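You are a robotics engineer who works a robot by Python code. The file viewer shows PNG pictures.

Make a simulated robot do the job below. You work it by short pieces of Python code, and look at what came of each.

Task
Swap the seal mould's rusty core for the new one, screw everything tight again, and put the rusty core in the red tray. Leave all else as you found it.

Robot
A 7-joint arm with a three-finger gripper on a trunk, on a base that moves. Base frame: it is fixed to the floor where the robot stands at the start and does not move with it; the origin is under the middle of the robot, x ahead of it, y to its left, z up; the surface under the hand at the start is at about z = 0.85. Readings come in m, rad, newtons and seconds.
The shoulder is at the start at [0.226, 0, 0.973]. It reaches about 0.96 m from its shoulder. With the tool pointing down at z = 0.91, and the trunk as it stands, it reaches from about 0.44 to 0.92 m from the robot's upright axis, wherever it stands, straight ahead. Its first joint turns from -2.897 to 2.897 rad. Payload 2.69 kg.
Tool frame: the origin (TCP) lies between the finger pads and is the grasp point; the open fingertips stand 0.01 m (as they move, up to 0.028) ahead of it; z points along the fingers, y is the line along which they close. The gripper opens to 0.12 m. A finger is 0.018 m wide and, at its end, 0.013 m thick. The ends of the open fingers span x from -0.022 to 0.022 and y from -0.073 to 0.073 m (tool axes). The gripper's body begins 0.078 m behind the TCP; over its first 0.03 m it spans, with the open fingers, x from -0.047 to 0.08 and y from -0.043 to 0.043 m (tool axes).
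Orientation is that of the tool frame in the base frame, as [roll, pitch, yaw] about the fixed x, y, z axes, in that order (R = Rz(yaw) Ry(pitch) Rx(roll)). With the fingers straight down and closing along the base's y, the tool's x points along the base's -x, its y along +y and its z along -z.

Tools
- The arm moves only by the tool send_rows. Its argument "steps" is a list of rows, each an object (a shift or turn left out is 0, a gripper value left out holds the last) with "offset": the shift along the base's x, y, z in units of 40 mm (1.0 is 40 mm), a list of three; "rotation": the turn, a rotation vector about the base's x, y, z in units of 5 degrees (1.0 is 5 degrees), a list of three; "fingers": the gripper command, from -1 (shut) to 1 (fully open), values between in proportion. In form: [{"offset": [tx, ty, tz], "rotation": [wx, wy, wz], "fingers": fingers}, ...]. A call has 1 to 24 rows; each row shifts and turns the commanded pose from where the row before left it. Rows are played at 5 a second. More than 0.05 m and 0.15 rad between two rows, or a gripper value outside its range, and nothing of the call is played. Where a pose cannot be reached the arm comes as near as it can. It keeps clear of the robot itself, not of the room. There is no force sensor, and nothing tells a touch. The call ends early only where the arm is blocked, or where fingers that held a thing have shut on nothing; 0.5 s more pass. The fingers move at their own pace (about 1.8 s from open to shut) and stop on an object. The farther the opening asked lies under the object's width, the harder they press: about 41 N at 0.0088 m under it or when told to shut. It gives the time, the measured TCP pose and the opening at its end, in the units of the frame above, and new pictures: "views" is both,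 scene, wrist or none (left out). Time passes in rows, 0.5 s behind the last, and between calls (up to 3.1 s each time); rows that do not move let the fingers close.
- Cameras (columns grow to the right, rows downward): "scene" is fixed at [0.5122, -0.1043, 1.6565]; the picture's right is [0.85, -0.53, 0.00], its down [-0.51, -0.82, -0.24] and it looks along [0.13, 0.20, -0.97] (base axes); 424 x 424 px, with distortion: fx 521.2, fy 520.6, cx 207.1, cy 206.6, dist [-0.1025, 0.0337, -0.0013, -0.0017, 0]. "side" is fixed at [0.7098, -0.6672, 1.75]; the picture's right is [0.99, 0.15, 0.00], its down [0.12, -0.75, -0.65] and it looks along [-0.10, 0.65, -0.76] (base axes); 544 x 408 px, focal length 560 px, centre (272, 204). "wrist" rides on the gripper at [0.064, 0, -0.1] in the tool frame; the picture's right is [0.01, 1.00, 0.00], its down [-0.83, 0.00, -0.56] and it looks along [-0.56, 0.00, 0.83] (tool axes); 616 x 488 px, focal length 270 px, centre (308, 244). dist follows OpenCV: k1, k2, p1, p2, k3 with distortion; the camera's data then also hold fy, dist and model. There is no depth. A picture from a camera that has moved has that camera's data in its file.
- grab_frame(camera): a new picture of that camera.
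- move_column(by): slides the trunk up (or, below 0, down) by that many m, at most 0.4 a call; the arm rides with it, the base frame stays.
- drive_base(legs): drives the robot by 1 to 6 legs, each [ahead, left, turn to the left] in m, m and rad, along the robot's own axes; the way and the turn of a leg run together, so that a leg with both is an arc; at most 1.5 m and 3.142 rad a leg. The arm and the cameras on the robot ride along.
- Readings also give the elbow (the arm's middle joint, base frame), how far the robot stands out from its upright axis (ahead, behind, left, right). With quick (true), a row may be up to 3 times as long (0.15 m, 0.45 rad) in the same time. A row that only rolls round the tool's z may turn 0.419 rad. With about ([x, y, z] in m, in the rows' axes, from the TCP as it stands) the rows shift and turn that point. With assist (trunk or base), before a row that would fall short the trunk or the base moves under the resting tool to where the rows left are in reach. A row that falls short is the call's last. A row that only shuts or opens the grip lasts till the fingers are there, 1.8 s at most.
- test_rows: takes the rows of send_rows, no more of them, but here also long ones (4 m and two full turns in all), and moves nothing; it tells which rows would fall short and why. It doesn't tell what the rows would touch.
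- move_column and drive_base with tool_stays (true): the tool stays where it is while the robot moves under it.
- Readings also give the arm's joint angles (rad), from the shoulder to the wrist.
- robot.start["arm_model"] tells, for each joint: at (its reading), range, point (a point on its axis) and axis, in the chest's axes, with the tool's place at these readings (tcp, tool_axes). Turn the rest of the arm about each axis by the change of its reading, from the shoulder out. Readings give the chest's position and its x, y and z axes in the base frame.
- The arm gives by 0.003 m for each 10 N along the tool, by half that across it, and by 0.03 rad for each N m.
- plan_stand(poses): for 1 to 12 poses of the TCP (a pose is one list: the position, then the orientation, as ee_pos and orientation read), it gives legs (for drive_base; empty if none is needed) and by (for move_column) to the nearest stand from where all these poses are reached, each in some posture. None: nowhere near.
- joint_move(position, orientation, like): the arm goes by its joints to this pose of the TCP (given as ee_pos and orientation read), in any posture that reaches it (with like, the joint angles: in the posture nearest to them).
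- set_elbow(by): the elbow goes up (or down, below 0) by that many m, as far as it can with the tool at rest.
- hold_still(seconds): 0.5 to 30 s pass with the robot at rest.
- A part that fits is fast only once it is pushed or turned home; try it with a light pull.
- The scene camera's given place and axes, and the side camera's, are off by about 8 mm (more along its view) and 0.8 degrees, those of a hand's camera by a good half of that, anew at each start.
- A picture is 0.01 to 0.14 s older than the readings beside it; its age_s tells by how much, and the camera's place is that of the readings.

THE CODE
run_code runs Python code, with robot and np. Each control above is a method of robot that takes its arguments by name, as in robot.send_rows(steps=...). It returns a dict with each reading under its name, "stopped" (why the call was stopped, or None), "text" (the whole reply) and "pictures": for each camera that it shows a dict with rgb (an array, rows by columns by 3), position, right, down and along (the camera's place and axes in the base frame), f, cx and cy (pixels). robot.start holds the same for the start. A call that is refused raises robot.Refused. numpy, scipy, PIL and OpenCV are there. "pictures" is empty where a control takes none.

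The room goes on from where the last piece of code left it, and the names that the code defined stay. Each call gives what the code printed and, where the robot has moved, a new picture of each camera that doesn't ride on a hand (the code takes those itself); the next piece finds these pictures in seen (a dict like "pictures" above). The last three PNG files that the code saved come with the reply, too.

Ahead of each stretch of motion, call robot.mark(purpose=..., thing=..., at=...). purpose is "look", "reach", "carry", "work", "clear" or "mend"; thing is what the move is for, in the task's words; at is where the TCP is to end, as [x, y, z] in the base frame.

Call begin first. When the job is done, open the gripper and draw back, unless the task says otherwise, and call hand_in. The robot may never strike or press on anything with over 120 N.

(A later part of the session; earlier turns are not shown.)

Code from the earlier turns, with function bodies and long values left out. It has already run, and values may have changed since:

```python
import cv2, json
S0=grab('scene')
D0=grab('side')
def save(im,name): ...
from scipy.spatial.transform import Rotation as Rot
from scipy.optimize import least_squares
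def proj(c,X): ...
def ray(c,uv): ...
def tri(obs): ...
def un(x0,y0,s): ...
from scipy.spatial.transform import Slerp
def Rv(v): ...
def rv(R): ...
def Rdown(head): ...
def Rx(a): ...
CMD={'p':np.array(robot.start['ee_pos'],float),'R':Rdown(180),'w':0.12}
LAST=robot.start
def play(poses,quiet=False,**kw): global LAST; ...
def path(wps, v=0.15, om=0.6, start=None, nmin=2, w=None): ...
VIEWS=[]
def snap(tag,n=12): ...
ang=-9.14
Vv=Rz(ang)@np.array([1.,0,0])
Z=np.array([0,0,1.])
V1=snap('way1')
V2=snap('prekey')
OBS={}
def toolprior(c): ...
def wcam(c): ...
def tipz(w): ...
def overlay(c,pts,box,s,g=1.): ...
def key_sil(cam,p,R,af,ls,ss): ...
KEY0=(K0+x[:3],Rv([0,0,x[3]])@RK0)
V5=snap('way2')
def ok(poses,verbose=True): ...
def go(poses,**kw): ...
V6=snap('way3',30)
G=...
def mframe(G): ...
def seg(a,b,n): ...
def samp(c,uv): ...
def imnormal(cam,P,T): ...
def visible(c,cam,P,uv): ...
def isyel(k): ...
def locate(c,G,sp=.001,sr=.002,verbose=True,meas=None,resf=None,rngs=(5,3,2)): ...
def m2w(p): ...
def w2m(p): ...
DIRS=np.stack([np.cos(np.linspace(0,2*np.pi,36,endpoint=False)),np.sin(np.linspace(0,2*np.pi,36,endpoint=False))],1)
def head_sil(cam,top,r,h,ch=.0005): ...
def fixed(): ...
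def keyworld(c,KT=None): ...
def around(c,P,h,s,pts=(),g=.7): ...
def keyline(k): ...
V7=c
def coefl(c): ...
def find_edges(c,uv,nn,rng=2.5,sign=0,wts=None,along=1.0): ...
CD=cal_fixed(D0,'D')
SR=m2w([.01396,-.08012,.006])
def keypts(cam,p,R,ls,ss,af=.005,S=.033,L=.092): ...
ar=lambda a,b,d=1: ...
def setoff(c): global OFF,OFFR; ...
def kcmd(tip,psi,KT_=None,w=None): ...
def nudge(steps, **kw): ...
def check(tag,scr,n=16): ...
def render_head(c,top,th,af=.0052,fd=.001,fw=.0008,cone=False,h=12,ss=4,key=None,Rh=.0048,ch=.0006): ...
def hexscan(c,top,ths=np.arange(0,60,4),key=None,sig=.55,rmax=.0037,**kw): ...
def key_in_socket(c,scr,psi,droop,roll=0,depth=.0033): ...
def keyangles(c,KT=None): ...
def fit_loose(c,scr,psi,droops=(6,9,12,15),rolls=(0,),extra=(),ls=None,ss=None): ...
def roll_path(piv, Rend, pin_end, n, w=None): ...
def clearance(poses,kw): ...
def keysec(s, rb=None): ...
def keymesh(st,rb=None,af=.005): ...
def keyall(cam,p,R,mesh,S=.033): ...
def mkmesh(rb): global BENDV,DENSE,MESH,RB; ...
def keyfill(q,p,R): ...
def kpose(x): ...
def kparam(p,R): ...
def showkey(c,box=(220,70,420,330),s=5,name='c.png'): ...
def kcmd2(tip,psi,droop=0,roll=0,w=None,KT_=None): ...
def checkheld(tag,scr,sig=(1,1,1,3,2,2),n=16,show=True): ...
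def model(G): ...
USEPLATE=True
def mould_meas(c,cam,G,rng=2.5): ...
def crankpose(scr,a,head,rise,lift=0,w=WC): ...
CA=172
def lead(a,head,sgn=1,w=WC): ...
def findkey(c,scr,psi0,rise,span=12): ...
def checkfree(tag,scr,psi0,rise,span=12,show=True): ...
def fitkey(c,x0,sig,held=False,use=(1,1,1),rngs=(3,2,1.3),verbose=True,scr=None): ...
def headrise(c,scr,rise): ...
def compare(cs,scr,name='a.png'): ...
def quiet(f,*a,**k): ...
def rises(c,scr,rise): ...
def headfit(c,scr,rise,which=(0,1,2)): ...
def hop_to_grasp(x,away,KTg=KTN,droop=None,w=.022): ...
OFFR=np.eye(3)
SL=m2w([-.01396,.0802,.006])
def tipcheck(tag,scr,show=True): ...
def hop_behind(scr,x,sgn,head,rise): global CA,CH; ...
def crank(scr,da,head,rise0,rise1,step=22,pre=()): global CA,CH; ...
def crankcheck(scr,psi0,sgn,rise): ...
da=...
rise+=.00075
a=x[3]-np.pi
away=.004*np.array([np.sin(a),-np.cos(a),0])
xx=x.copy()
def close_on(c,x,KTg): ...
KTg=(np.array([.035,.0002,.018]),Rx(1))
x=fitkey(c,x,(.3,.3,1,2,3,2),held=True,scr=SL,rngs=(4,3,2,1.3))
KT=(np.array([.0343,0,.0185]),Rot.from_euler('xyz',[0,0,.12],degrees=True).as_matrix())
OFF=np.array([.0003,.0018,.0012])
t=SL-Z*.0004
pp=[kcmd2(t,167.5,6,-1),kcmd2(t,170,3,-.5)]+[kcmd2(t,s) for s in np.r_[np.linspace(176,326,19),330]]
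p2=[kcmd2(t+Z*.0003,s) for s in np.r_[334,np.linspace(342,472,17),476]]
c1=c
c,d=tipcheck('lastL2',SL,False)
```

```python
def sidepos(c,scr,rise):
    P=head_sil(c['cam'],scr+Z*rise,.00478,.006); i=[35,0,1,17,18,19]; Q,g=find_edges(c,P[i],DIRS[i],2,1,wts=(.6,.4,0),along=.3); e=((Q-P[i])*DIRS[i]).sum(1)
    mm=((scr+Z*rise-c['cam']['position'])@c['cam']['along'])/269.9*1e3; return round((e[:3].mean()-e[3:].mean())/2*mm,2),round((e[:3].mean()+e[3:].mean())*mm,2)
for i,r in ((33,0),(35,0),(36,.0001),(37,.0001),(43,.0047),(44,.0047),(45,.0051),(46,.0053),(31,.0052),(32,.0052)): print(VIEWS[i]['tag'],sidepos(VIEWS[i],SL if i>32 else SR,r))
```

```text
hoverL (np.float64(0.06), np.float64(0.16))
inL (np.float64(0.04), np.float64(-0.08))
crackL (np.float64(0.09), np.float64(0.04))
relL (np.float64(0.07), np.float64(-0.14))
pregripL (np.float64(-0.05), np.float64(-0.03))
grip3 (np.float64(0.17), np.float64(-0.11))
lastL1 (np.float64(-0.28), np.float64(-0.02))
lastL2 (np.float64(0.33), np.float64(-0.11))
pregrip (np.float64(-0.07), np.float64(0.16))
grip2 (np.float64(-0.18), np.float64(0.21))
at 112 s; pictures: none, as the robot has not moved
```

```python
for v in (2,3): VIEWS[v]['cam']=wcam(VIEWS[v])
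def rrect(x,n=24):
    cx,cy,cz,yaw,hw,hl,r=x; P=[];T=[]
    for (a,b) in (((hw,-hl+r),(hw,hl-r)),((hw-r,hl),(-hw+r,hl)),((-hw,hl-r),(-hw,-hl+r)),((-hw+r,-hl),(hw-r,-hl))):
        p,t=seg((*a,0),(*b,0),n); P.append(p);T.append(t)
    for k,(sx,sy) in enumerate(((1,1),(-1,1),(-1,-1),(1,-1))):
        a=np.radians(90*k+np.array([15,30,45,60,75])); P.append(np.stack([sx*(hw-r)+r*np.cos(a),sy*(hl-r)+r*np.sin(a),0*a],1)); T.append(np.stack([-np.sin(a),np.cos(a),0*a],1))
    R=Rv([0,0,yaw]); return np.vstack(P)@R.T+[cx,cy,cz],np.vstack(T)@R.T
isred=lambda k:(k[:,0]>1.8*k[:,1])&(k[:,0]>50)
TV=[V1,V2,V5,V6,S0,D0]; xt=np.array([.725,-.28,.886,np.radians(-10),.056,.076,.008])
for rng in (10,8,5,3,2):
    E=[]
    for q in TV:
        P,T=rrect(xt); uv,n=imnormal(q['cam'],P,T); v=visible(q,q['cam'],P,uv); Q,g=find_edges(q,np.clip(uv,-50,700),n,rng,1,wts=(0,1,0))
        far=((P-q['cam']['position'])*np.cross(T,Z)).sum(1)>0; E.append((Q,n,v&far&(g>8)&isred(samp(q,Q-2*n))&~isred(samp(q,Q+2*n))))
    s=least_squares(lambda x:np.concatenate([((proj(q['cam'],rrect(x)[0])-Q)*n).sum(1)[g] for q,(Q,n,g) in zip(TV,E)]),xt,loss='soft_l1',f_scale=.5,x_scale=.001); xt=s.x
print(xt,np.degrees(xt[3]),s.fun.std(),[int(e[2].sum()) for e in E])
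xi=xt.copy(); xi[4:7]-=.003
save(np.hstack([overlay(V6,[(proj(V6['cam'],rrect(xt)[0]),(0,255,0)),(proj(V6['cam'],rrect(xi)[0]),(0,255,255))],(100,195,250,345),4),overlay(V1,[(proj(V1['cam'],rrect(xt)[0]),(0,255,0))],(50,60,200,210),4)]),'a.png')
```

```text
[ 0.7229 -0.2827  0.883  -0.1939  0.0552  0.0698  0.0101] -11.10961864341352 0.49102416765159074 [35, 83, 35, 22, 9, 45]
at 112 s; pictures: a.png
```

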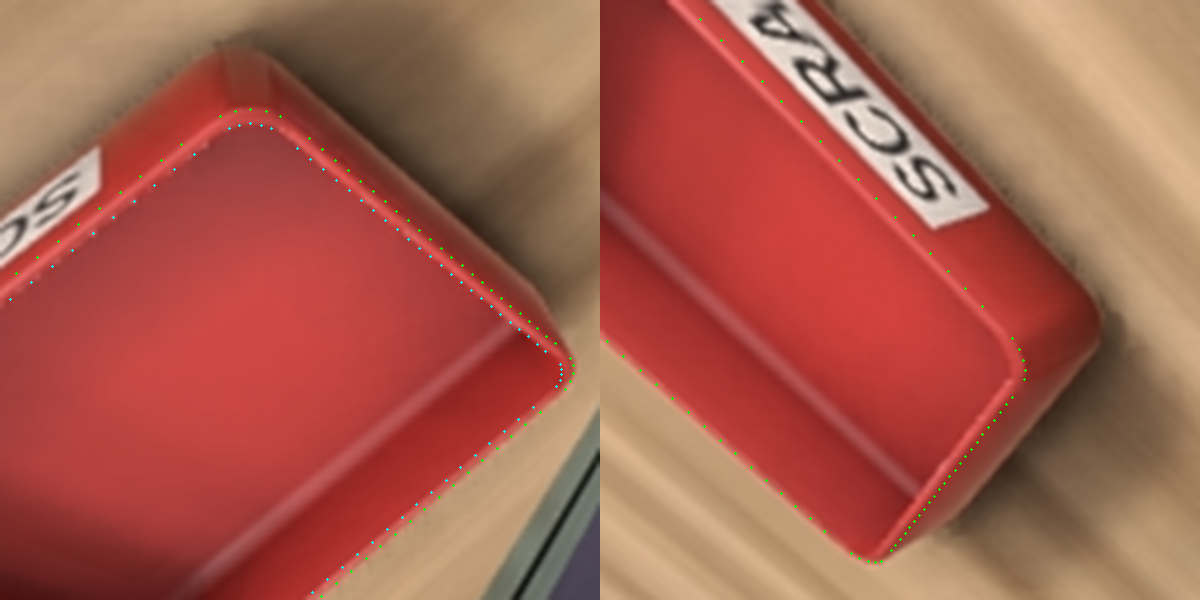

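```python
for k in ['keyend','keytip','rail1NR','rail1FR','rail2FL','rail2FR','rail2NL','rail2NR','standNL','standFL']:
    o=[({'S':S0,'D':D0}[v]['cam'] if isinstance(v,str) else VIEWS[v]['cam'],uv) for v,uv in OBS[k].items()]; X_,r=tri(o); print(k,np.round(KEY0[1].T@(X_-KEY0[0])*1e3,1),len(o),np.round(r.std(),2))
def laydown(beta,tilt,dz=0,kz=None):
    # beta: short arm below the horizontal; its tip rests on the rail
    tip=KEY0[0]+Vv*.033+Z*(.0005+dz); b=np.radians(beta); corner=tip-Vv*.033*np.cos(b)+Z*(.033*np.sin(b)-.0025*(1-np.cos(b)))
    R=Rdown(270+ang)@Rx(tilt); k=KT[0].copy()
    if kz is not None: k[2]=kz
    return corner-R@k-OFF,R
for tilt in (35,40,45,50):
    W=[(CMD['p']+Z*.016,CMD['R']),(np.array([.66,-.05,1.005]),Rdown(390)),(np.array([.58,-.18,.98]),Rdown(300)@Rx(15)),laydown(90-tilt,tilt,.006)]
    pp=path(W,v=.12,om=.73); print(tilt,len(pp),ok(pp+[(*laydown(90-tilt,tilt),None),(*laydown(6,30),None)]))
```

```text
keyend [-92.5  -0.6  -0.4] 6 0.28
keytip [-0.  -0.8 33. ] 5 0.47
rail1NR [-67.1   2.9 -10. ] 6 0.48
rail1FR [-67.8   1.8  39.2] 4 0.08
rail2FL [-3.5  2.6 39.6] 5 0.48
rail2FR [ 4.   2.1 39.3] 3 0.38
rail2NL [-5.   7.8 -7.7] 2 0.04
rail2NR [ 3.1  7.4 -7.9] 2 0.07
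standNL [-85.8  16.6  -9.9] 2 0.26
standFL [-86.   16.2  39.4] 4 0.28
35 29 True
40 29 True
45 29 True
would fall short: row 15 (row 15: joint 4 at its end (1 is at the shoulder); short by 0.007 m and 0.052 rad; another posture of the arm reaches the last pose; with assist the robot looks for a place from which the rows are in reach)
50 30 False
at 112 s; pictures: scene, side
```

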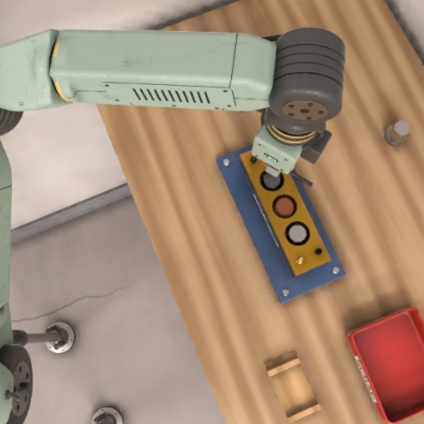

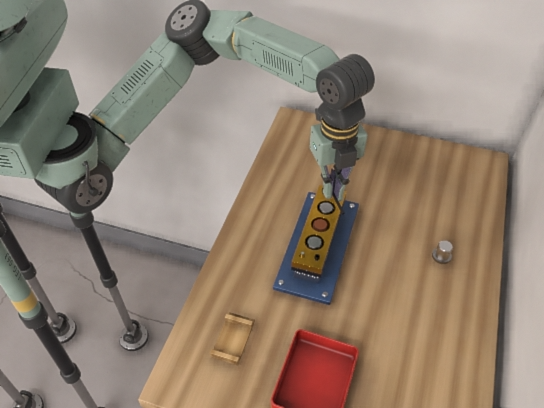

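```python
OFF=np.array([-.0005,0,0])
W=[(CMD['p']+Z*.018,CMD['R']),(np.array([.66,-.05,1.005]),Rdown(390)),(np.array([.58,-.18,.98]),Rdown(300)@Rx(15)),laydown(45,45,.007)]
pp=[(CMD['p']+Z*.004,CMD['R'],None),(CMD['p']+Z*.009,CMD['R'],None)]
pp+=path(W,v=.12,om=.73,start={'p':pp[-1][0],'R':CMD['R']})
robot.mark(purpose='carry',thing='hex key to its stand',at=[float(v) for v in laydown(4,30)[0]])
assert ok(pp)
play(pp[:13],quiet=True); cm=snap('pass',12); cm['KT']=KT; locate(cm,G)
play(pp[13:]); c=snap('overrack',12); c['KT']=KT
def stand_model():
    P=[];T=[];N=[]
    for x0,x1 in ((-.0036,.0040),(-.0749,-.0673)):
        for a,b in (((x0,.0025,-.01),(x0,.0025,.0395)),((x1,.0025,-.01),(x1,.0025,.0395)),((x0,.0025,.0395),(x1,.0025,.0395)),((x0,.0025,-.01),(x1,.0025,-.01))):
            P.append(seg(a,b,14 if a[0]==b[0] else 4)[0])
    return KEY0[0]+np.vstack(P)@KEY0[1].T
def rackview(c,kt):
    c['cam']=wcam(c); c['tool']=toolprior(c); c['fixed']=fixed(); x=fitkey(c,kparam(*keyworld(c,kt)),(3,3,3,3,3,8),held=True,use=(1,0,0),verbose=False,rngs=(6,4,2))
    p,R=kpose(x); print('key in tool',np.round(c['KT'][0]*1e3,1),np.round(Rot.from_matrix(c['KT'][1]).as_euler('xyz',degrees=True),1),'corner/tip from rest',np.round(KEY0[1].T@(p-KEY0[0])*1e3,1),np.round(KEY0[1].T@(x[:3]-KEY0[0])*1e3,1))
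    b=c['fixed'][1]
    save(np.hstack([overlay(c,[(proj(c['cam'],stand_model()),(0,255,0)),(proj(c['cam'],keyline((p,R))),(255,0,0))],(230,100,390,300),3,.7),overlay(b,[(proj(CD,keyline((p,R))),(255,0,0))],(190,295,265,370),8,.7)]),'a.png')
rackview(c,KT)
for q in (c['fixed'],):
    cm['fixed']=q; cm['kx']=None; HR=headfit(cm,SR,.005); HL=headfit(cm,SL,.005)
```

```text
view 47 pass cam in tool [ 0.0653 -0.0008 -0.1003]
pass n 199 rms 0.23 dp [-0.71  0.68  0.12] dr [-0.06  0.05  0.01] tool-cmd [0.79 2.18 2.53] [0.11 0.03 0.11]
t 119.3 pos [0.5553, -0.2259, 0.9128] dp mm [0.3 0.9 2.8] dR deg [-0.06 -0.    0.02] w 0.0047 q [-0.508, 1.943, 1.257, 2.543, 1.848, 1.7, -0.333] chest [0.1259, 0.0004, 0.9731]
view 48 overrack cam in tool [ 0.0641 -0.0003 -0.0992]
key in tool [34.2  0.  20.8] [ 0.1 -0.6  0.1] corner/tip from rest [ -0.6 -30.9  11.8] [-0.9 -7.6 35.2]
head [ 0.45 -0.22  4.85] sd [0.04 0.06 0.13] [30, 35, 26]
head [-0.03  0.02  4.86] sd [0.12 0.17 0.49] [0, 33, 14]
at 119 s; pictures: scene, side, a.png
```

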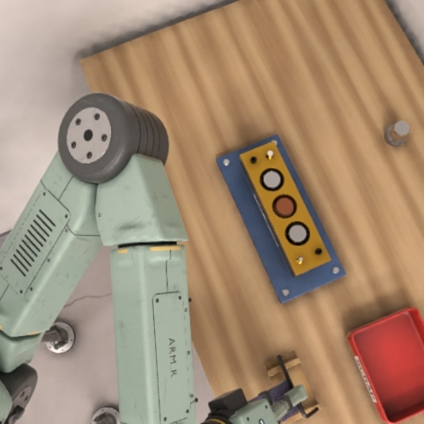

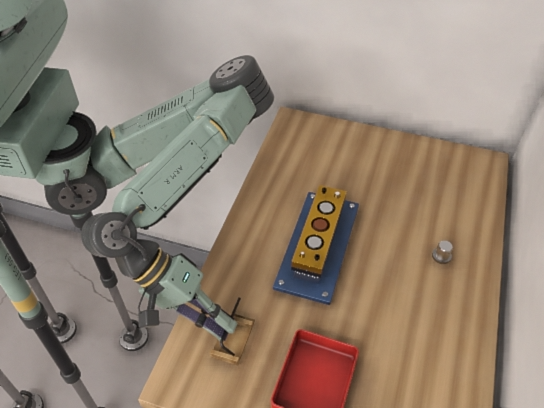

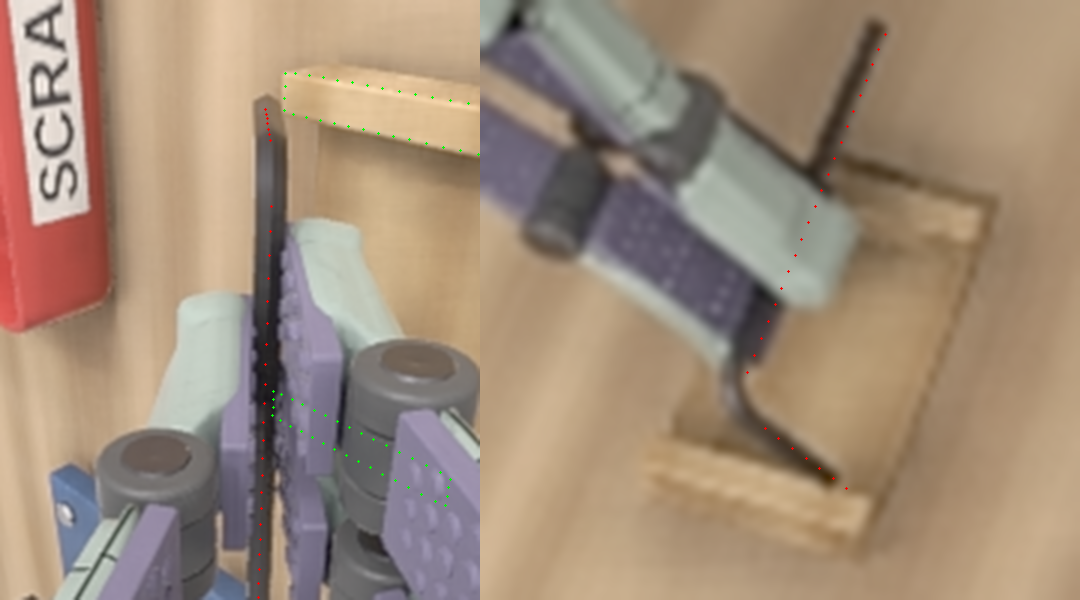

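```python
OFF=np.array([.0002,.0007,.0024])
pp=[(*laydown(45,45,.004),None),(*laydown(45,45,0),None)]+[(*laydown(b,t),None) for b,t in((40,44),(35,42),(30,40),(25,38))]
go(pp); c=snap('roll1',12)
def findroll(c,kz=.0175):
    c['cam']=wcam(c); c['tool']=toolprior(c); best=None
    for r in np.arange(0,90,1.):
        k=(np.array([KT[0][0],0,kz]),Rx(r)); P,N=key_sil(c['cam'],*keyworld(c,k),.005,[],ar(12,30,2)); s=np.log((samp(c,P+2.5*N).max(1)+10)/(samp(c,P-3*N).max(1)+10)).mean()
        if best is None or s>best[0]: best=(s,k,r)
    print('roll',best[2]); return best[1]
rackview(c,findroll(c))
```

```text
t 120.9 pos [0.5491, -0.2252, 0.8974] dp mm [-0.4  1.5  4.1] dR deg [-0.57 -0.63 -0.15] w 0.0056 q [-0.51, 1.89, 1.26, 2.515, 1.784, 1.686, -0.298] chest [0.1255, 0.0017, 0.9725]
view 49 roll1 cam in tool [ 0.0649 -0.0006 -0.0993]
roll 22.0
key in tool [34.3  0.  17.1] [20.6  0.2  0.1] corner/tip from rest [  0.3 -17.3   1.5] [ 0.7 -0.5 29.8]
at 121 s; pictures: scene, side, a.png
```

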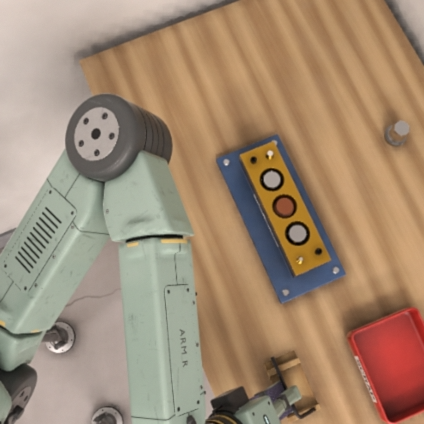

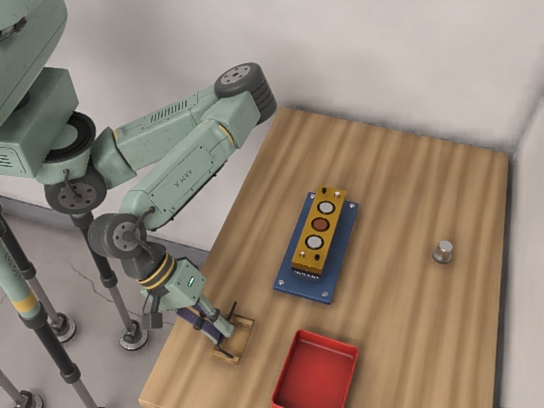

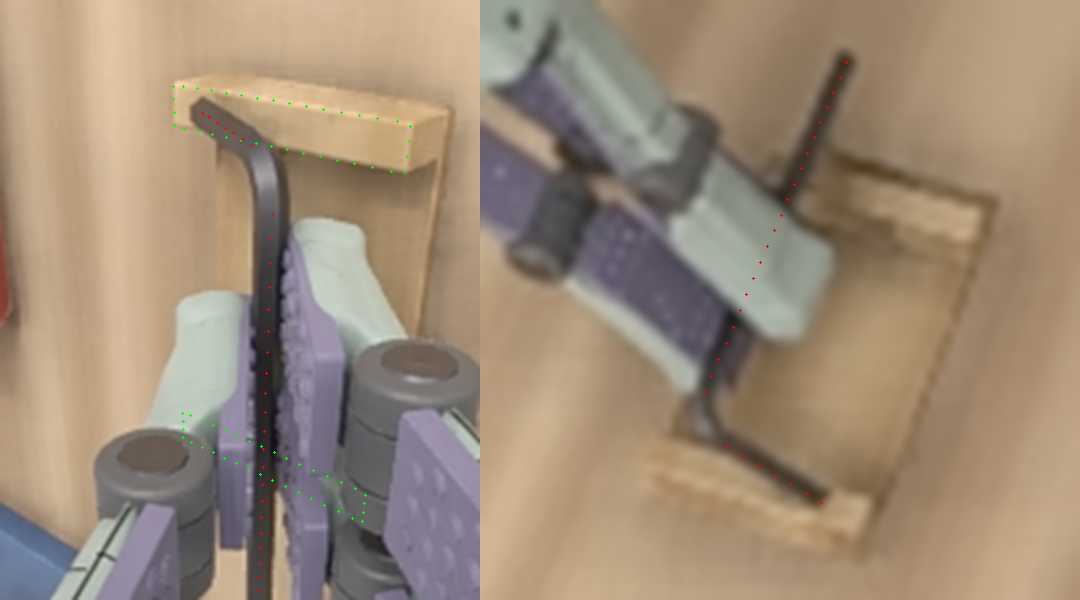

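```python
pp=[(*laydown(b,t,0,kz),None) for b,t,kz in((21,36,.0177),(17,34,.0172),(13,32,.0168),(9,30,.0165),(6,28,.0163),(4,27,.0162))]
go(pp); c=snap('roll2',12); rackview(c,findroll(c,.016))
```

```text
t 122.3 pos [0.5497, -0.2254, 0.8829] dp mm [-0.8  1.5  1.2] dR deg [ 0.05 -0.03 -0.33] w 0.0052 q [-0.513, 1.834, 1.258, 2.405, 1.628, 1.667, -0.176] chest [0.1259, 0.0014, 0.9724]
view 50 roll2 cam in tool [ 0.0637 -0.0021 -0.1007]
roll 55.0
key in tool [32.5  0.  24.1] [51.4 -4.4 -0. ] corner/tip from rest [-2.   4.7  2.5] [-3.4 11.2 34.9]
at 122 s; pictures: scene, side, a.png
```

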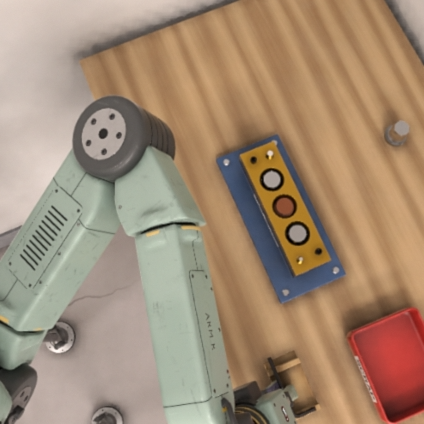

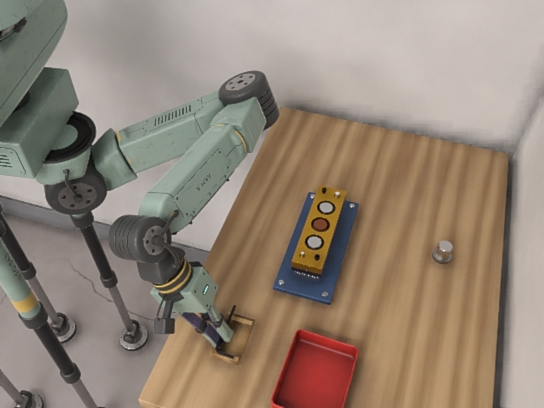

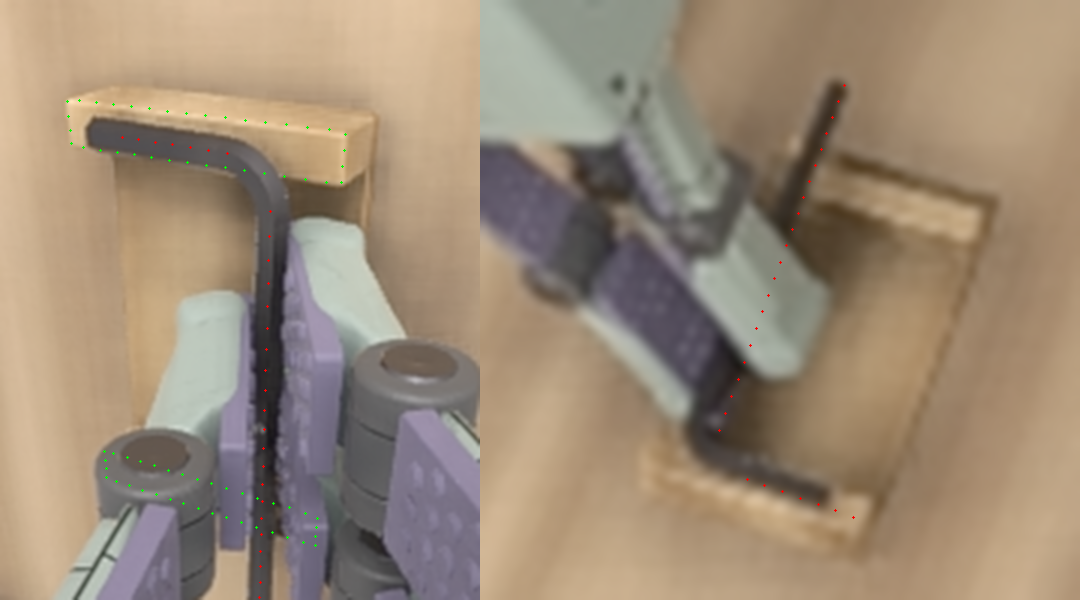

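```python
R0=CMD['R'].copy(); p0=CMD['p'].copy()
robot.mark(purpose='clear',thing='hex key',at=[float(v) for v in p0-R0[:,2]*.025])
go([(p0,R0,.012),(p0-R0[:,2]*.003,R0,.012),(p0-R0[:,2]*.011,R0,.012),(p0-R0[:,2]*.025,R0,.016)],quiet=True)
c=snap('keyrest',12); c['cam']=wcam(c); c['tool']=toolprior(c); VK=c
ang=np.degrees(G['yaw']); HP=270+ang; RP=Rdown(HP)
OFF=np.array([0,.0016,.0012])
pgrip=m2w([0,0,-.0255+tipz(.056)])
robot.mark(purpose='reach',thing="the mould's plates",at=[float(v) for v in pgrip])
go(path([(np.array([.56,-.19,.96]),Rdown(HP)@Rx(18)),(np.array([.66,-.06,.985]),Rdown(HP)@Rx(4)),(pgrip+Z*.04-OFF,RP)],v=.16,w=.078))
c=snap('overplates',12); locate(c,G)
save(np.hstack([overlay(VK,[(proj(VK['cam'],keyline(KEY0)),(255,0,0))],(230,100,390,344),2,.8),c['rgb']]),'a.png')
```

```text
view 51 keyrest cam in tool [ 0.0621 -0.0005 -0.099 ]
t 126.6 pos [0.7001, 0.0001, 0.9612] dp mm [-0.  1.  3.] dR deg [ 0.14  0.13 -0.1 ] w 0.0776 q [-0.92, 1.883, 1.253, 1.717, 1.203, 1.824, 0.838] chest [0.1258, 0.0015, 0.9722]
view 52 overplates cam in tool [ 0.0629 -0.0004 -0.0994]
overplates n 261 rms 0.2 dp [-0.13  1.23 -0.26] dr [-0.14  0.02 -0.02] tool-cmd [-0.38  2.34  2.73] [-0.06  0.11 -0.14]
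at 127 s; pictures: scene, side, a.png
```

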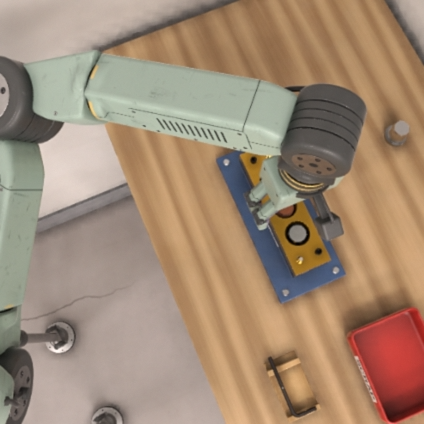

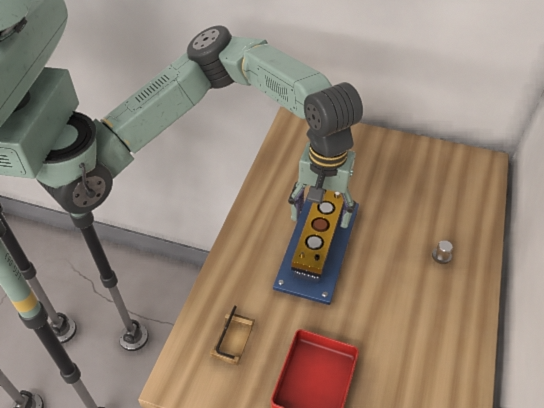

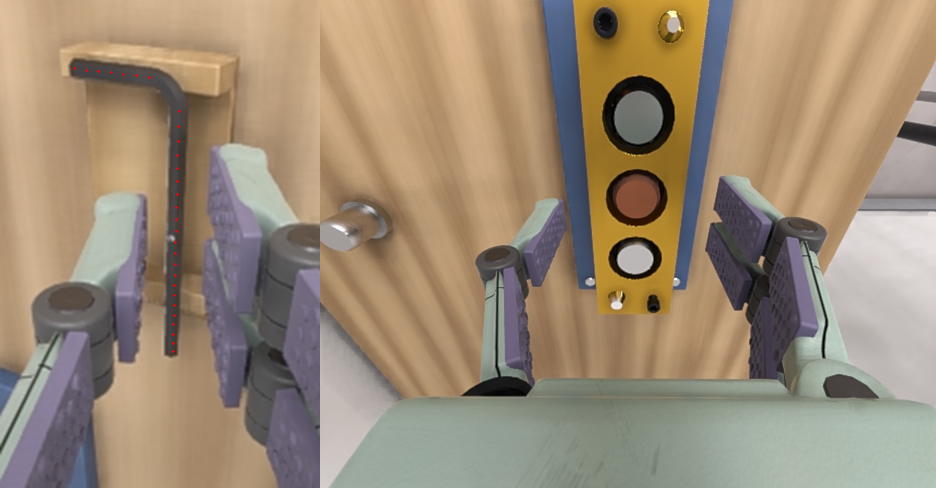

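```python
f7=un(110,0,6)
def onface(c,uv,xm):
    o=w2m(c['cam']['position']); d=ray(c['cam'],uv)@mframe(G)[1]; return np.round((o+d*(xm-o[0])/d[0])*1e3,1)
print(onface(V7,f7(336,962),-.028),onface(V7,f7(173,928),-.028),onface(V7,f7(68,905),-.028),onface(V7,f7(58,851),-.028),onface(V7,f7(58,851),-.025))
setoff(c)
go(path([(pgrip-OFF,OFFR.T@RP)],v=.05,w=.068))
c=snap('atplates',12); locate(c,G); print('tool in mould',np.round(w2m(c['tool'][0])*1e3,2),np.round(np.degrees(rv(c['tool'][1]@RP.T)),2))
```

```text
[-28.  -97.8  -0. ] [-28.  -97.9 -16.2] [-28.  -97.9 -27.7] [-28.  -94.5 -29.3] [-25.  -94.4 -34.6]
t 128.1 pos [0.6989, -0.0006, 0.9183] dp mm [-1.6  1.   1.7] dR deg [ 0.08  0.24 -0.24] w 0.0675 q [-0.934, 1.829, 1.306, 1.784, 1.255, 1.766, 0.817] chest [0.1259, 0.0015, 0.9722]
view 53 atplates cam in tool [ 0.063  -0.0012 -0.1009]
atplates n 217 rms 0.23 dp [0.28 1.42 0.44] dr [-0.06 -0.01  0.03] tool-cmd [-1.13  2.4   2.78] [-0.11  0.19 -0.27]
tool in mould [-0.75 -0.06  1.87] [-0.05  0.08 -0.13]
at 128 s; pictures: scene, side
```

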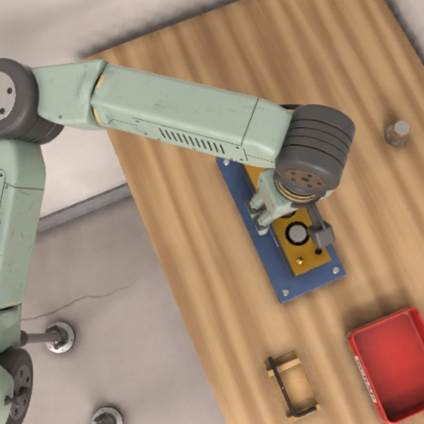

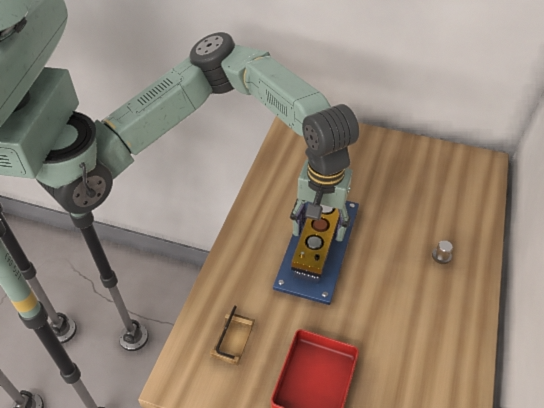

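```python
def plate_pts(): 
    P,T,K=model(G); g=(K=='top')|(K=='ring'); return P[g],T[g],K[g]
def fit_plate(cs,p,R,rngs=(5,3,2),sig=(.003,.02)):
    P0,T0,K=plate_pts(); x=np.zeros(6); pose=lambda x:(p+x[:3],Rv(x[3:])@R)
    for rng in rngs:
        E=[]
        for q in cs:
            o,Q_=pose(x); P=o+P0@Q_.T; uv,n=imnormal(q['cam'],P,T0@Q_.T); v=visible(q,q['cam'],P,uv); Q,g=find_edges(q,np.clip(uv,-50,700),n,rng if 'w' in q else min(rng,2.5),along=.7); ins=samp(q,Q-n*2); out=samp(q,Q+n*2)
            E.append((Q,n,v&(g>5)&(((K=='top')&isyel(ins)&~isyel(out))|((K=='ring')&isyel(out)&~isyel(samp(q,Q-n*1.5))))))
        s=least_squares(lambda x:np.r_[np.concatenate([((proj(q['cam'],pose(x)[0]+P0[g]@pose(x)[1].T)-Q[g])*n[g]).sum(1) for q,(Q,n,g) in zip(cs,E)])/.3,x[:3]/sig[0],x[3:]/sig[1]],x,loss='soft_l1',x_scale=.001); x=s.x
    return (*pose(x),[int(e[2].sum()) for e in E],round(s.fun[:-6].std()*.3,2))
def locate_base(c,**k):
    global USEPLATE
    USEPLATE=False
    try: locate(c,G,**k)
    finally: USEPLATE=True
MO,MRt=mframe(G)
def platecheck(tag,base=True):
    global PT_
    c=snap(tag,10)
    if base: locate_base(c)
    else: c['cam']=wcam(c); c['tool']=toolprior(c)
    tp,tR=c['tool']; p,R,n,r=fit_plate([c],tp+tR@PT_[0],tR@PT_[1]); c['plate']=(p,R); c['PT']=(tR.T@(p-tp),tR.T@R); c['fixed']=fixed()
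    print('plate in mould',np.round(w2m(p)*1e3,2),np.round(np.degrees(rv(MRt.T@R)),2),n,r,'| in tool',np.round(c['PT'][0]*1e3,2),np.round(np.degrees(rv(c['PT'][1]@(RP.T@MRt).T)),2))
    p2,R2,n,r=fit_plate(list(c['fixed']),p,R); print('  by fixed cams',np.round(w2m(p2)*1e3,2),np.round(np.degrees(rv(MRt.T@R2)),2),n,r); c['plate2']=(p2,R2)
    save(np.hstack([c['rgb'][:,100:540],around(c['fixed'][1],p-Z*.02,61,4,g=.9)]),'a.png'); return c
PT_=(RP.T@(MO-pgrip),RP.T@MRt)
p0=CMD['p']+MRt@[.0005,0,0]; R0=CMD['R'].copy()
robot.mark(purpose='carry',thing="the mould's plates, off the guide pins",at=[float(v) for v in p0+Z*.055])
go([(p0,R0,0)]+[(p0+Z*z,R0,0) for z in (.002,.005,.009,.012)])
c=platecheck('lift1')
```

```text
t 130.1 pos [0.701, 0.0007, 0.9222] dp mm [-0.   2.4 -6.4] dR deg [ 0.02  0.6  -0.07] w 0.0558 q [-0.929, 1.836, 1.302, 1.768, 1.246, 1.777, 0.822] chest [0.1253, 0.0003, 0.9737]
view 54 lift1 cam in tool [ 0.0651 -0.0008 -0.1002]
lift1 n 26 rms 0.1 dp [-0.23  0.32  0.76] dr [ 0.02  0.01 -0.03] tool-cmd [-0.45  1.76 -5.3 ] [ 0.04  0.58 -0.16]
plate in mould [ 0.48 -1.01  4.16] [ 0.14  0.51 -0.  ] [185] 0.23 | in tool [0.42 0.03 1.64] [-0.02 -0.12 -0.03]
  by fixed cams [0.42 0.1  4.05] [0.88 0.67 0.17] [87, 113] 0.36
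at 130 s; pictures: scene, side, a.png
```

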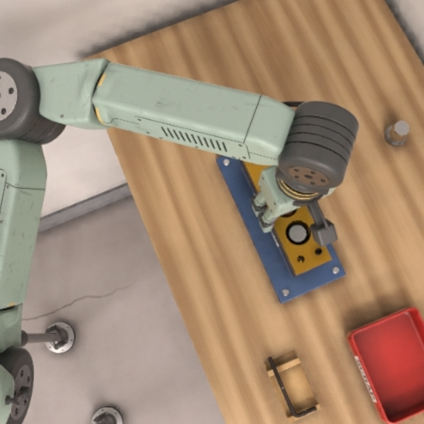

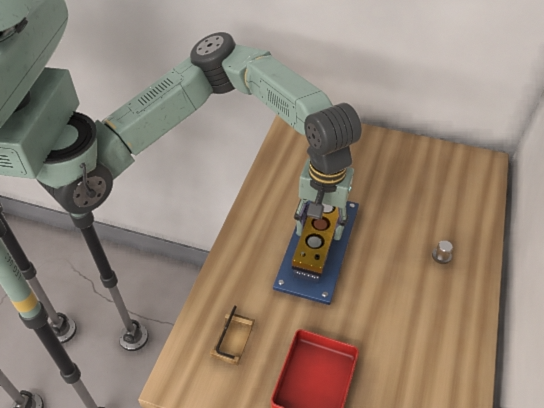

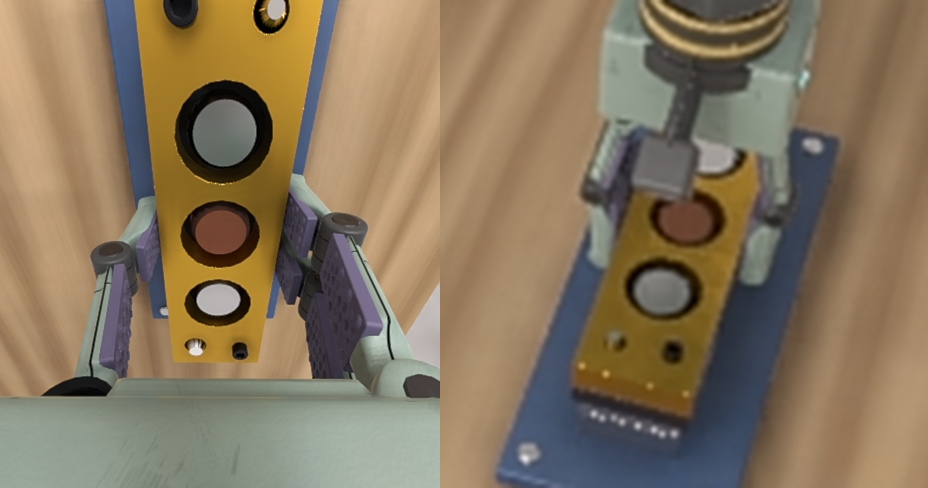

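```python
PT_=c['PT']; R1=Rv(np.radians([0,-.35,0]))@CMD['R']; p0=CMD['p'].copy()
go([(p0+Z*z,R1,0) for z in (.003,.007,.011,.014)])
c=platecheck('lift2')
```

```text
t 131.3 pos [0.7004, 0.0006, 0.9358] dp mm [-0.6  2.3 -6.8] dR deg [ 0.05  0.41 -0.12] w 0.0558 q [-0.93, 1.854, 1.283, 1.758, 1.234, 1.789, 0.824] chest [0.1254, 0.0003, 0.9738]
view 55 lift2 cam in tool [ 0.0636 -0.0014 -0.0993]
lift2 n 26 rms 0.15 dp [-0.08  0.01  1.22] dr [ 0.04 -0.    0.01] tool-cmd [-0.51  2.06 -5.69] [ 0.08  0.43 -0.15]
plate in mould [ 0.41 -0.77 17.74] [ 0.31  0.12 -0.03] [178] 0.24 | in tool [0.48 0.   1.67] [-0.12 -0.17  0.01]
  by fixed cams [ 0.25  0.18 17.6 ] [0.79 0.38 0.1 ] [85, 121] 0.22
at 131 s; pictures: scene, side, a.png
```

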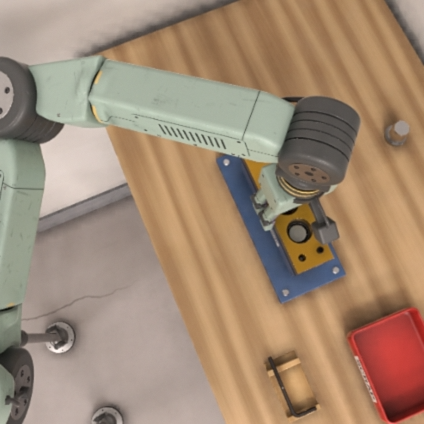

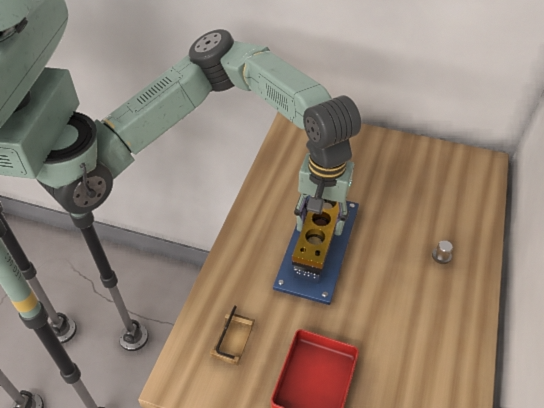

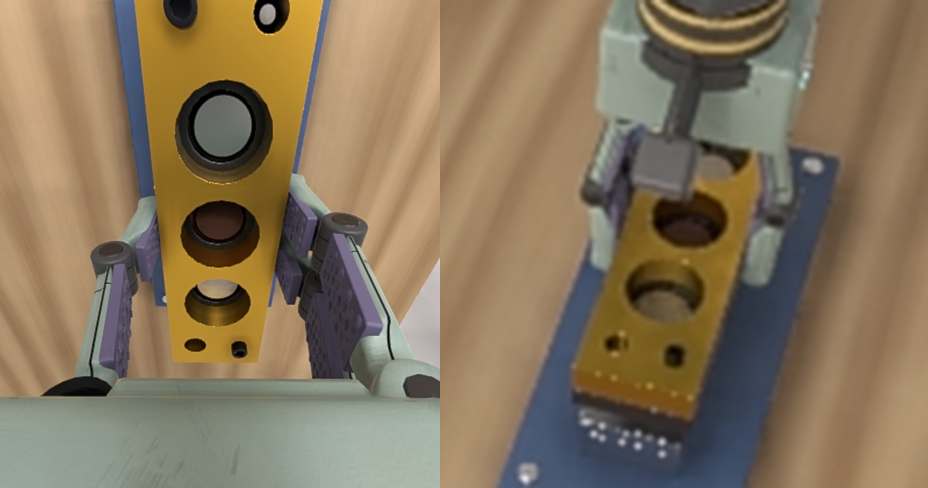

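```python
LIFT2=(dict(CMD),c)
go(path([(CMD['p']+Z*.034,CMD['R'])],v=.035,w=0))
c=platecheck('lift3'); LIFT3=(dict(CMD),c)
save(np.hstack([around(q['fixed'][1],m2w([0,-.09,0]),30,9,g=.7) for q in (LIFT2[1],c)]+[cv2.resize(around(c,c['plate'][0]+MRt@[0,.08,0],35,8,g=.7),(540,540))]),'b.png')
```

```text
t 133.3 pos [0.7018, 0.0009, 0.978] dp mm [0.8 2.6 1.4] dR deg [ 0.04  0.   -0.12] w 0.0558 q [-0.915, 1.908, 1.23, 1.693, 1.189, 1.841, 0.841] chest [0.1255, 0.0003, 0.9738]
view 56 lift3 cam in tool [ 0.0655 -0.0007 -0.1003]
numpy/_core/_methods.py:222: RuntimeWarning: Degrees of freedom <= 0 for slice
  ret = _var(a, axis=axis, dtype=dtype, out=out, ddof=ddof,
numpy/_core/_methods.py:180: RuntimeWarning: invalid value encountered in divide
  arrmean = um.true_divide(arrmean, div, out=arrmean,
numpy/_core/_methods.py:214: RuntimeWarning: invalid value encountered in scalar divide
  ret = ret.dtype.type(ret / rcount)
lift3 n 0 rms nan dp [0. 0. 0.] dr [0. 0. 0.] tool-cmd [0.51 1.4  1.74] [-0.02 -0.   -0.16]
plate in mould [ 1.55 -1.23 59.09] [ 0.35 -0.25 -0.06] [183] 0.31 | in tool [ 0.45 -0.01  1.75] [-0.2  -0.24  0.04]
  by fixed cams [ 1.11 -0.69 59.68] [ 1.01 -0.54  0.16] [80, 122] 0.36
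at 133 s; pictures: scene, side, a.png, b.png
```

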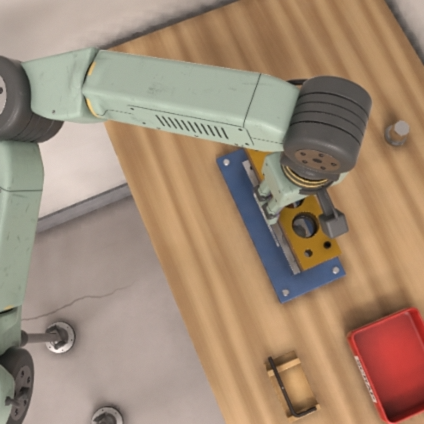

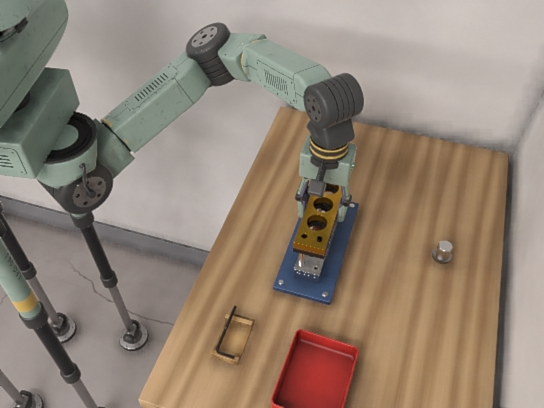

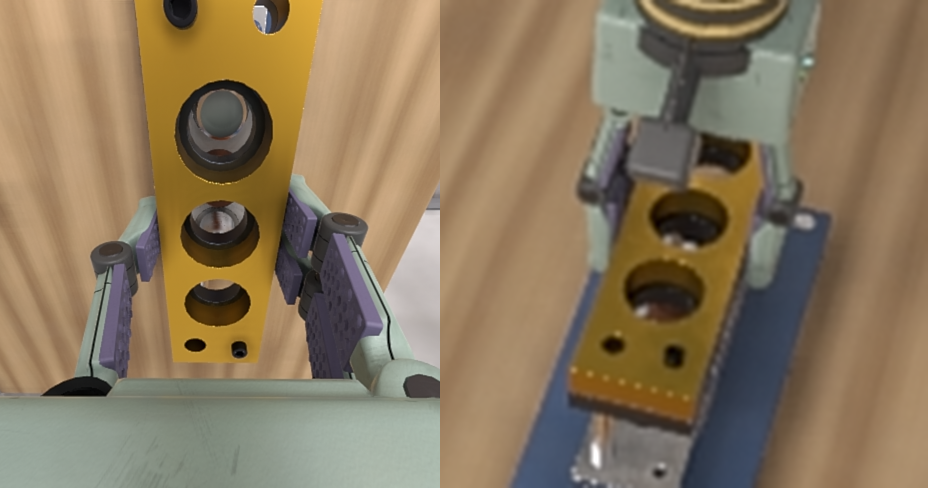

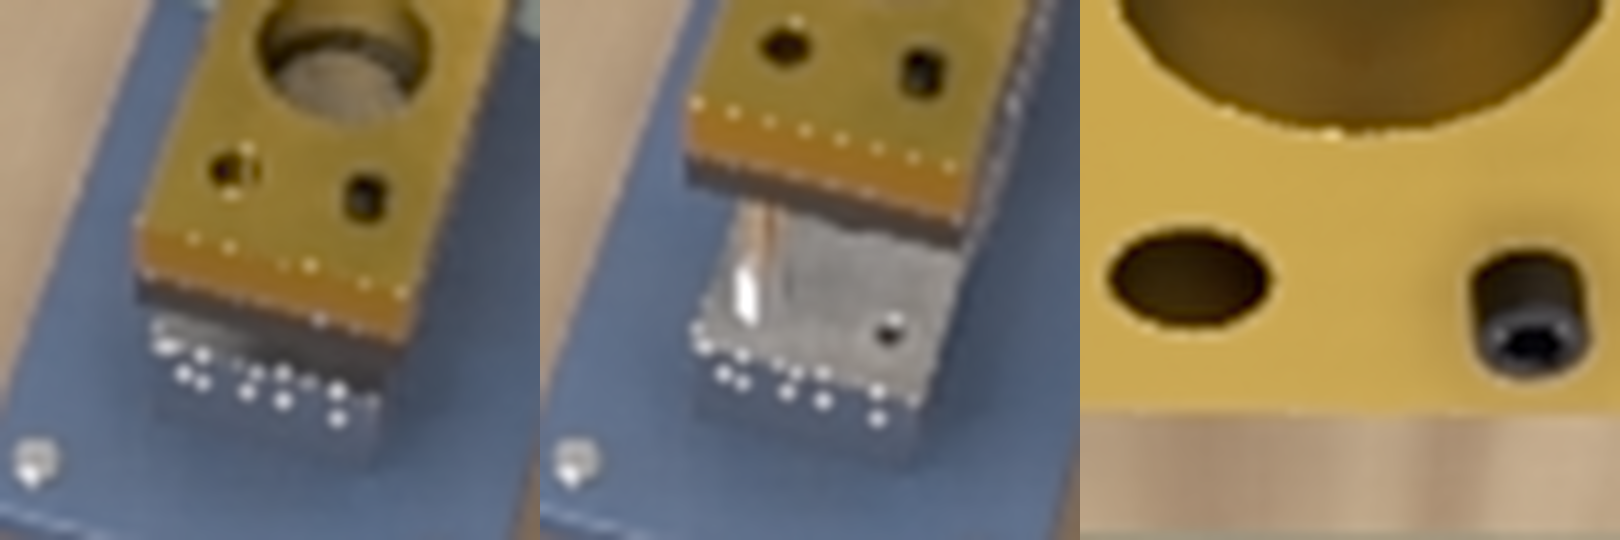

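```python
PT_=c['PT']; OFF=np.array([0,.0015,.0017]); R1=CMD['R'].copy()
def platecmd(m,R=None):
    R=R1 if R is None else R; return m2w(m)-R@PT_[0]-OFF,R
R1=Rv(np.radians([-.3,0,0]))@RP
REST=np.array([-.122,.008,-.0393])
robot.mark(purpose='carry',thing="the mould's plates, to the table",at=[float(v) for v in platecmd(REST)[0]])
pp=path([platecmd([-.06,.004,.057]),platecmd([-.112,.008,.02]),platecmd(REST+[0,0,.011])],v=.09,w=0)
print(np.round(np.array([w2m(p)[[0,2]] for p,R,w in pp]).T*1e3))
go(pp); c=platecheck('overtable')
```

```text
[[  -8.  -26.  -43.  -60.  -76.  -93. -106. -114. -118. -121. -122.]
 [  59.   59.   58.   57.   52.   42.   29.   16.   -0.  -18.  -28.]]
t 136.0 pos [0.5793, 0.0287, 0.8913] dp mm [-1.7  1.9  2. ] dR deg [-0.02 -0.56 -0.16] w 0.0558 q [-1.25, 1.815, 1.229, 2.213, 1.171, 1.679, 0.7] chest [0.1277, 0.0008, 0.9725]
view 57 overtable cam in tool [ 0.0639 -0.0027 -0.1008]
overtable n 1 rms 0.0 dp [-0.33  0.05 -0.14] dr [ 0.    0.   -0.01] tool-cmd [-1.34  1.42  2.54] [-0.06 -0.43 -0.18]
plate in mould [-123.31    7.69  -27.41] [-0.08 -0.31 -0.2 ] [185] 0.26 | in tool [0.47 0.   1.7 ] [-0.17 -0.2   0.02]
  by fixed cams [-123.01    8.34  -27.09] [ 0.02 -0.45 -0.04] [66, 141] 0.37
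at 136 s; pictures: scene, side, a.png
```

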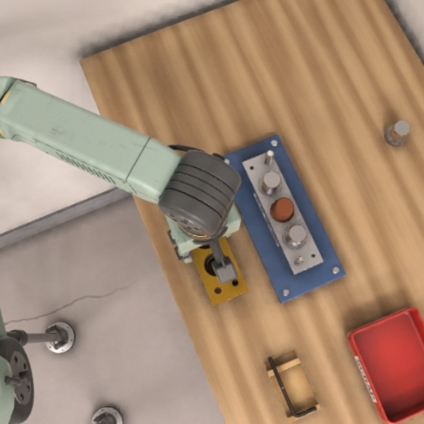

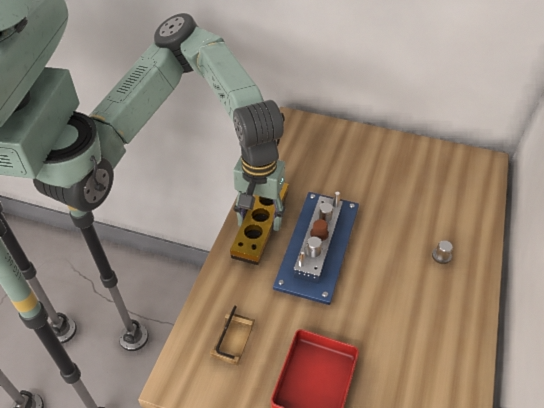

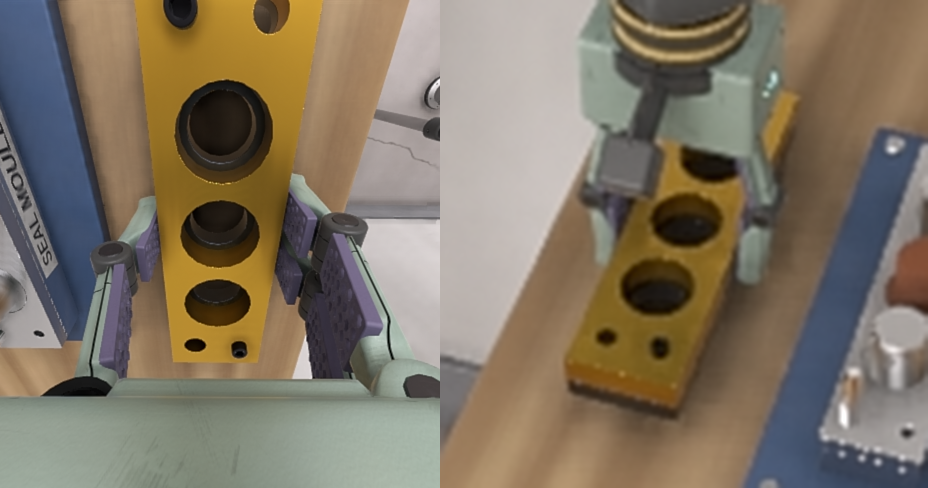

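```python
R2=Rv(np.radians([0.05,.35,.1]))@CMD['R']; p0=CMD['p'].copy()
go([(p0-Z*z,R2,0) for z in (.003,.006,.009,.0115,.013,.014)])
c=platecheck('ontable',False); ONT=(dict(CMD),c)
a,b=c['fixed']
save(np.hstack([around(a,m2w([0,0,-.015]),52,5,g=.9),around(b,m2w([0,0,-.015]),52,5,g=.9),cv2.resize(c['rgb'][60:360,0:200],(347,520))]),'a.png')
```

```text
t 137.4 pos [0.5793, 0.0274, 0.8797] dp mm [-1.7  0.6  4.4] dR deg [ 0.26 -0.26 -0.2 ] w 0.0558 q [-1.244, 1.803, 1.258, 2.224, 1.196, 1.667, 0.696] chest [0.1275, 0.0008, 0.9726]
view 58 ontable cam in tool [ 0.0625 -0.0031 -0.0997]
plate in mould [-122.47    7.1   -39.46] [ 0.08  0.28 -0.19] [181] 0.26 | in tool [0.46 0.   1.71] [-0.18 -0.15  0.02]
  by fixed cams [-122.94    8.3   -39.59] [ 0.19 -0.2  -0.08] [63, 145] 0.36
at 137 s; pictures: scene, side, a.png
```

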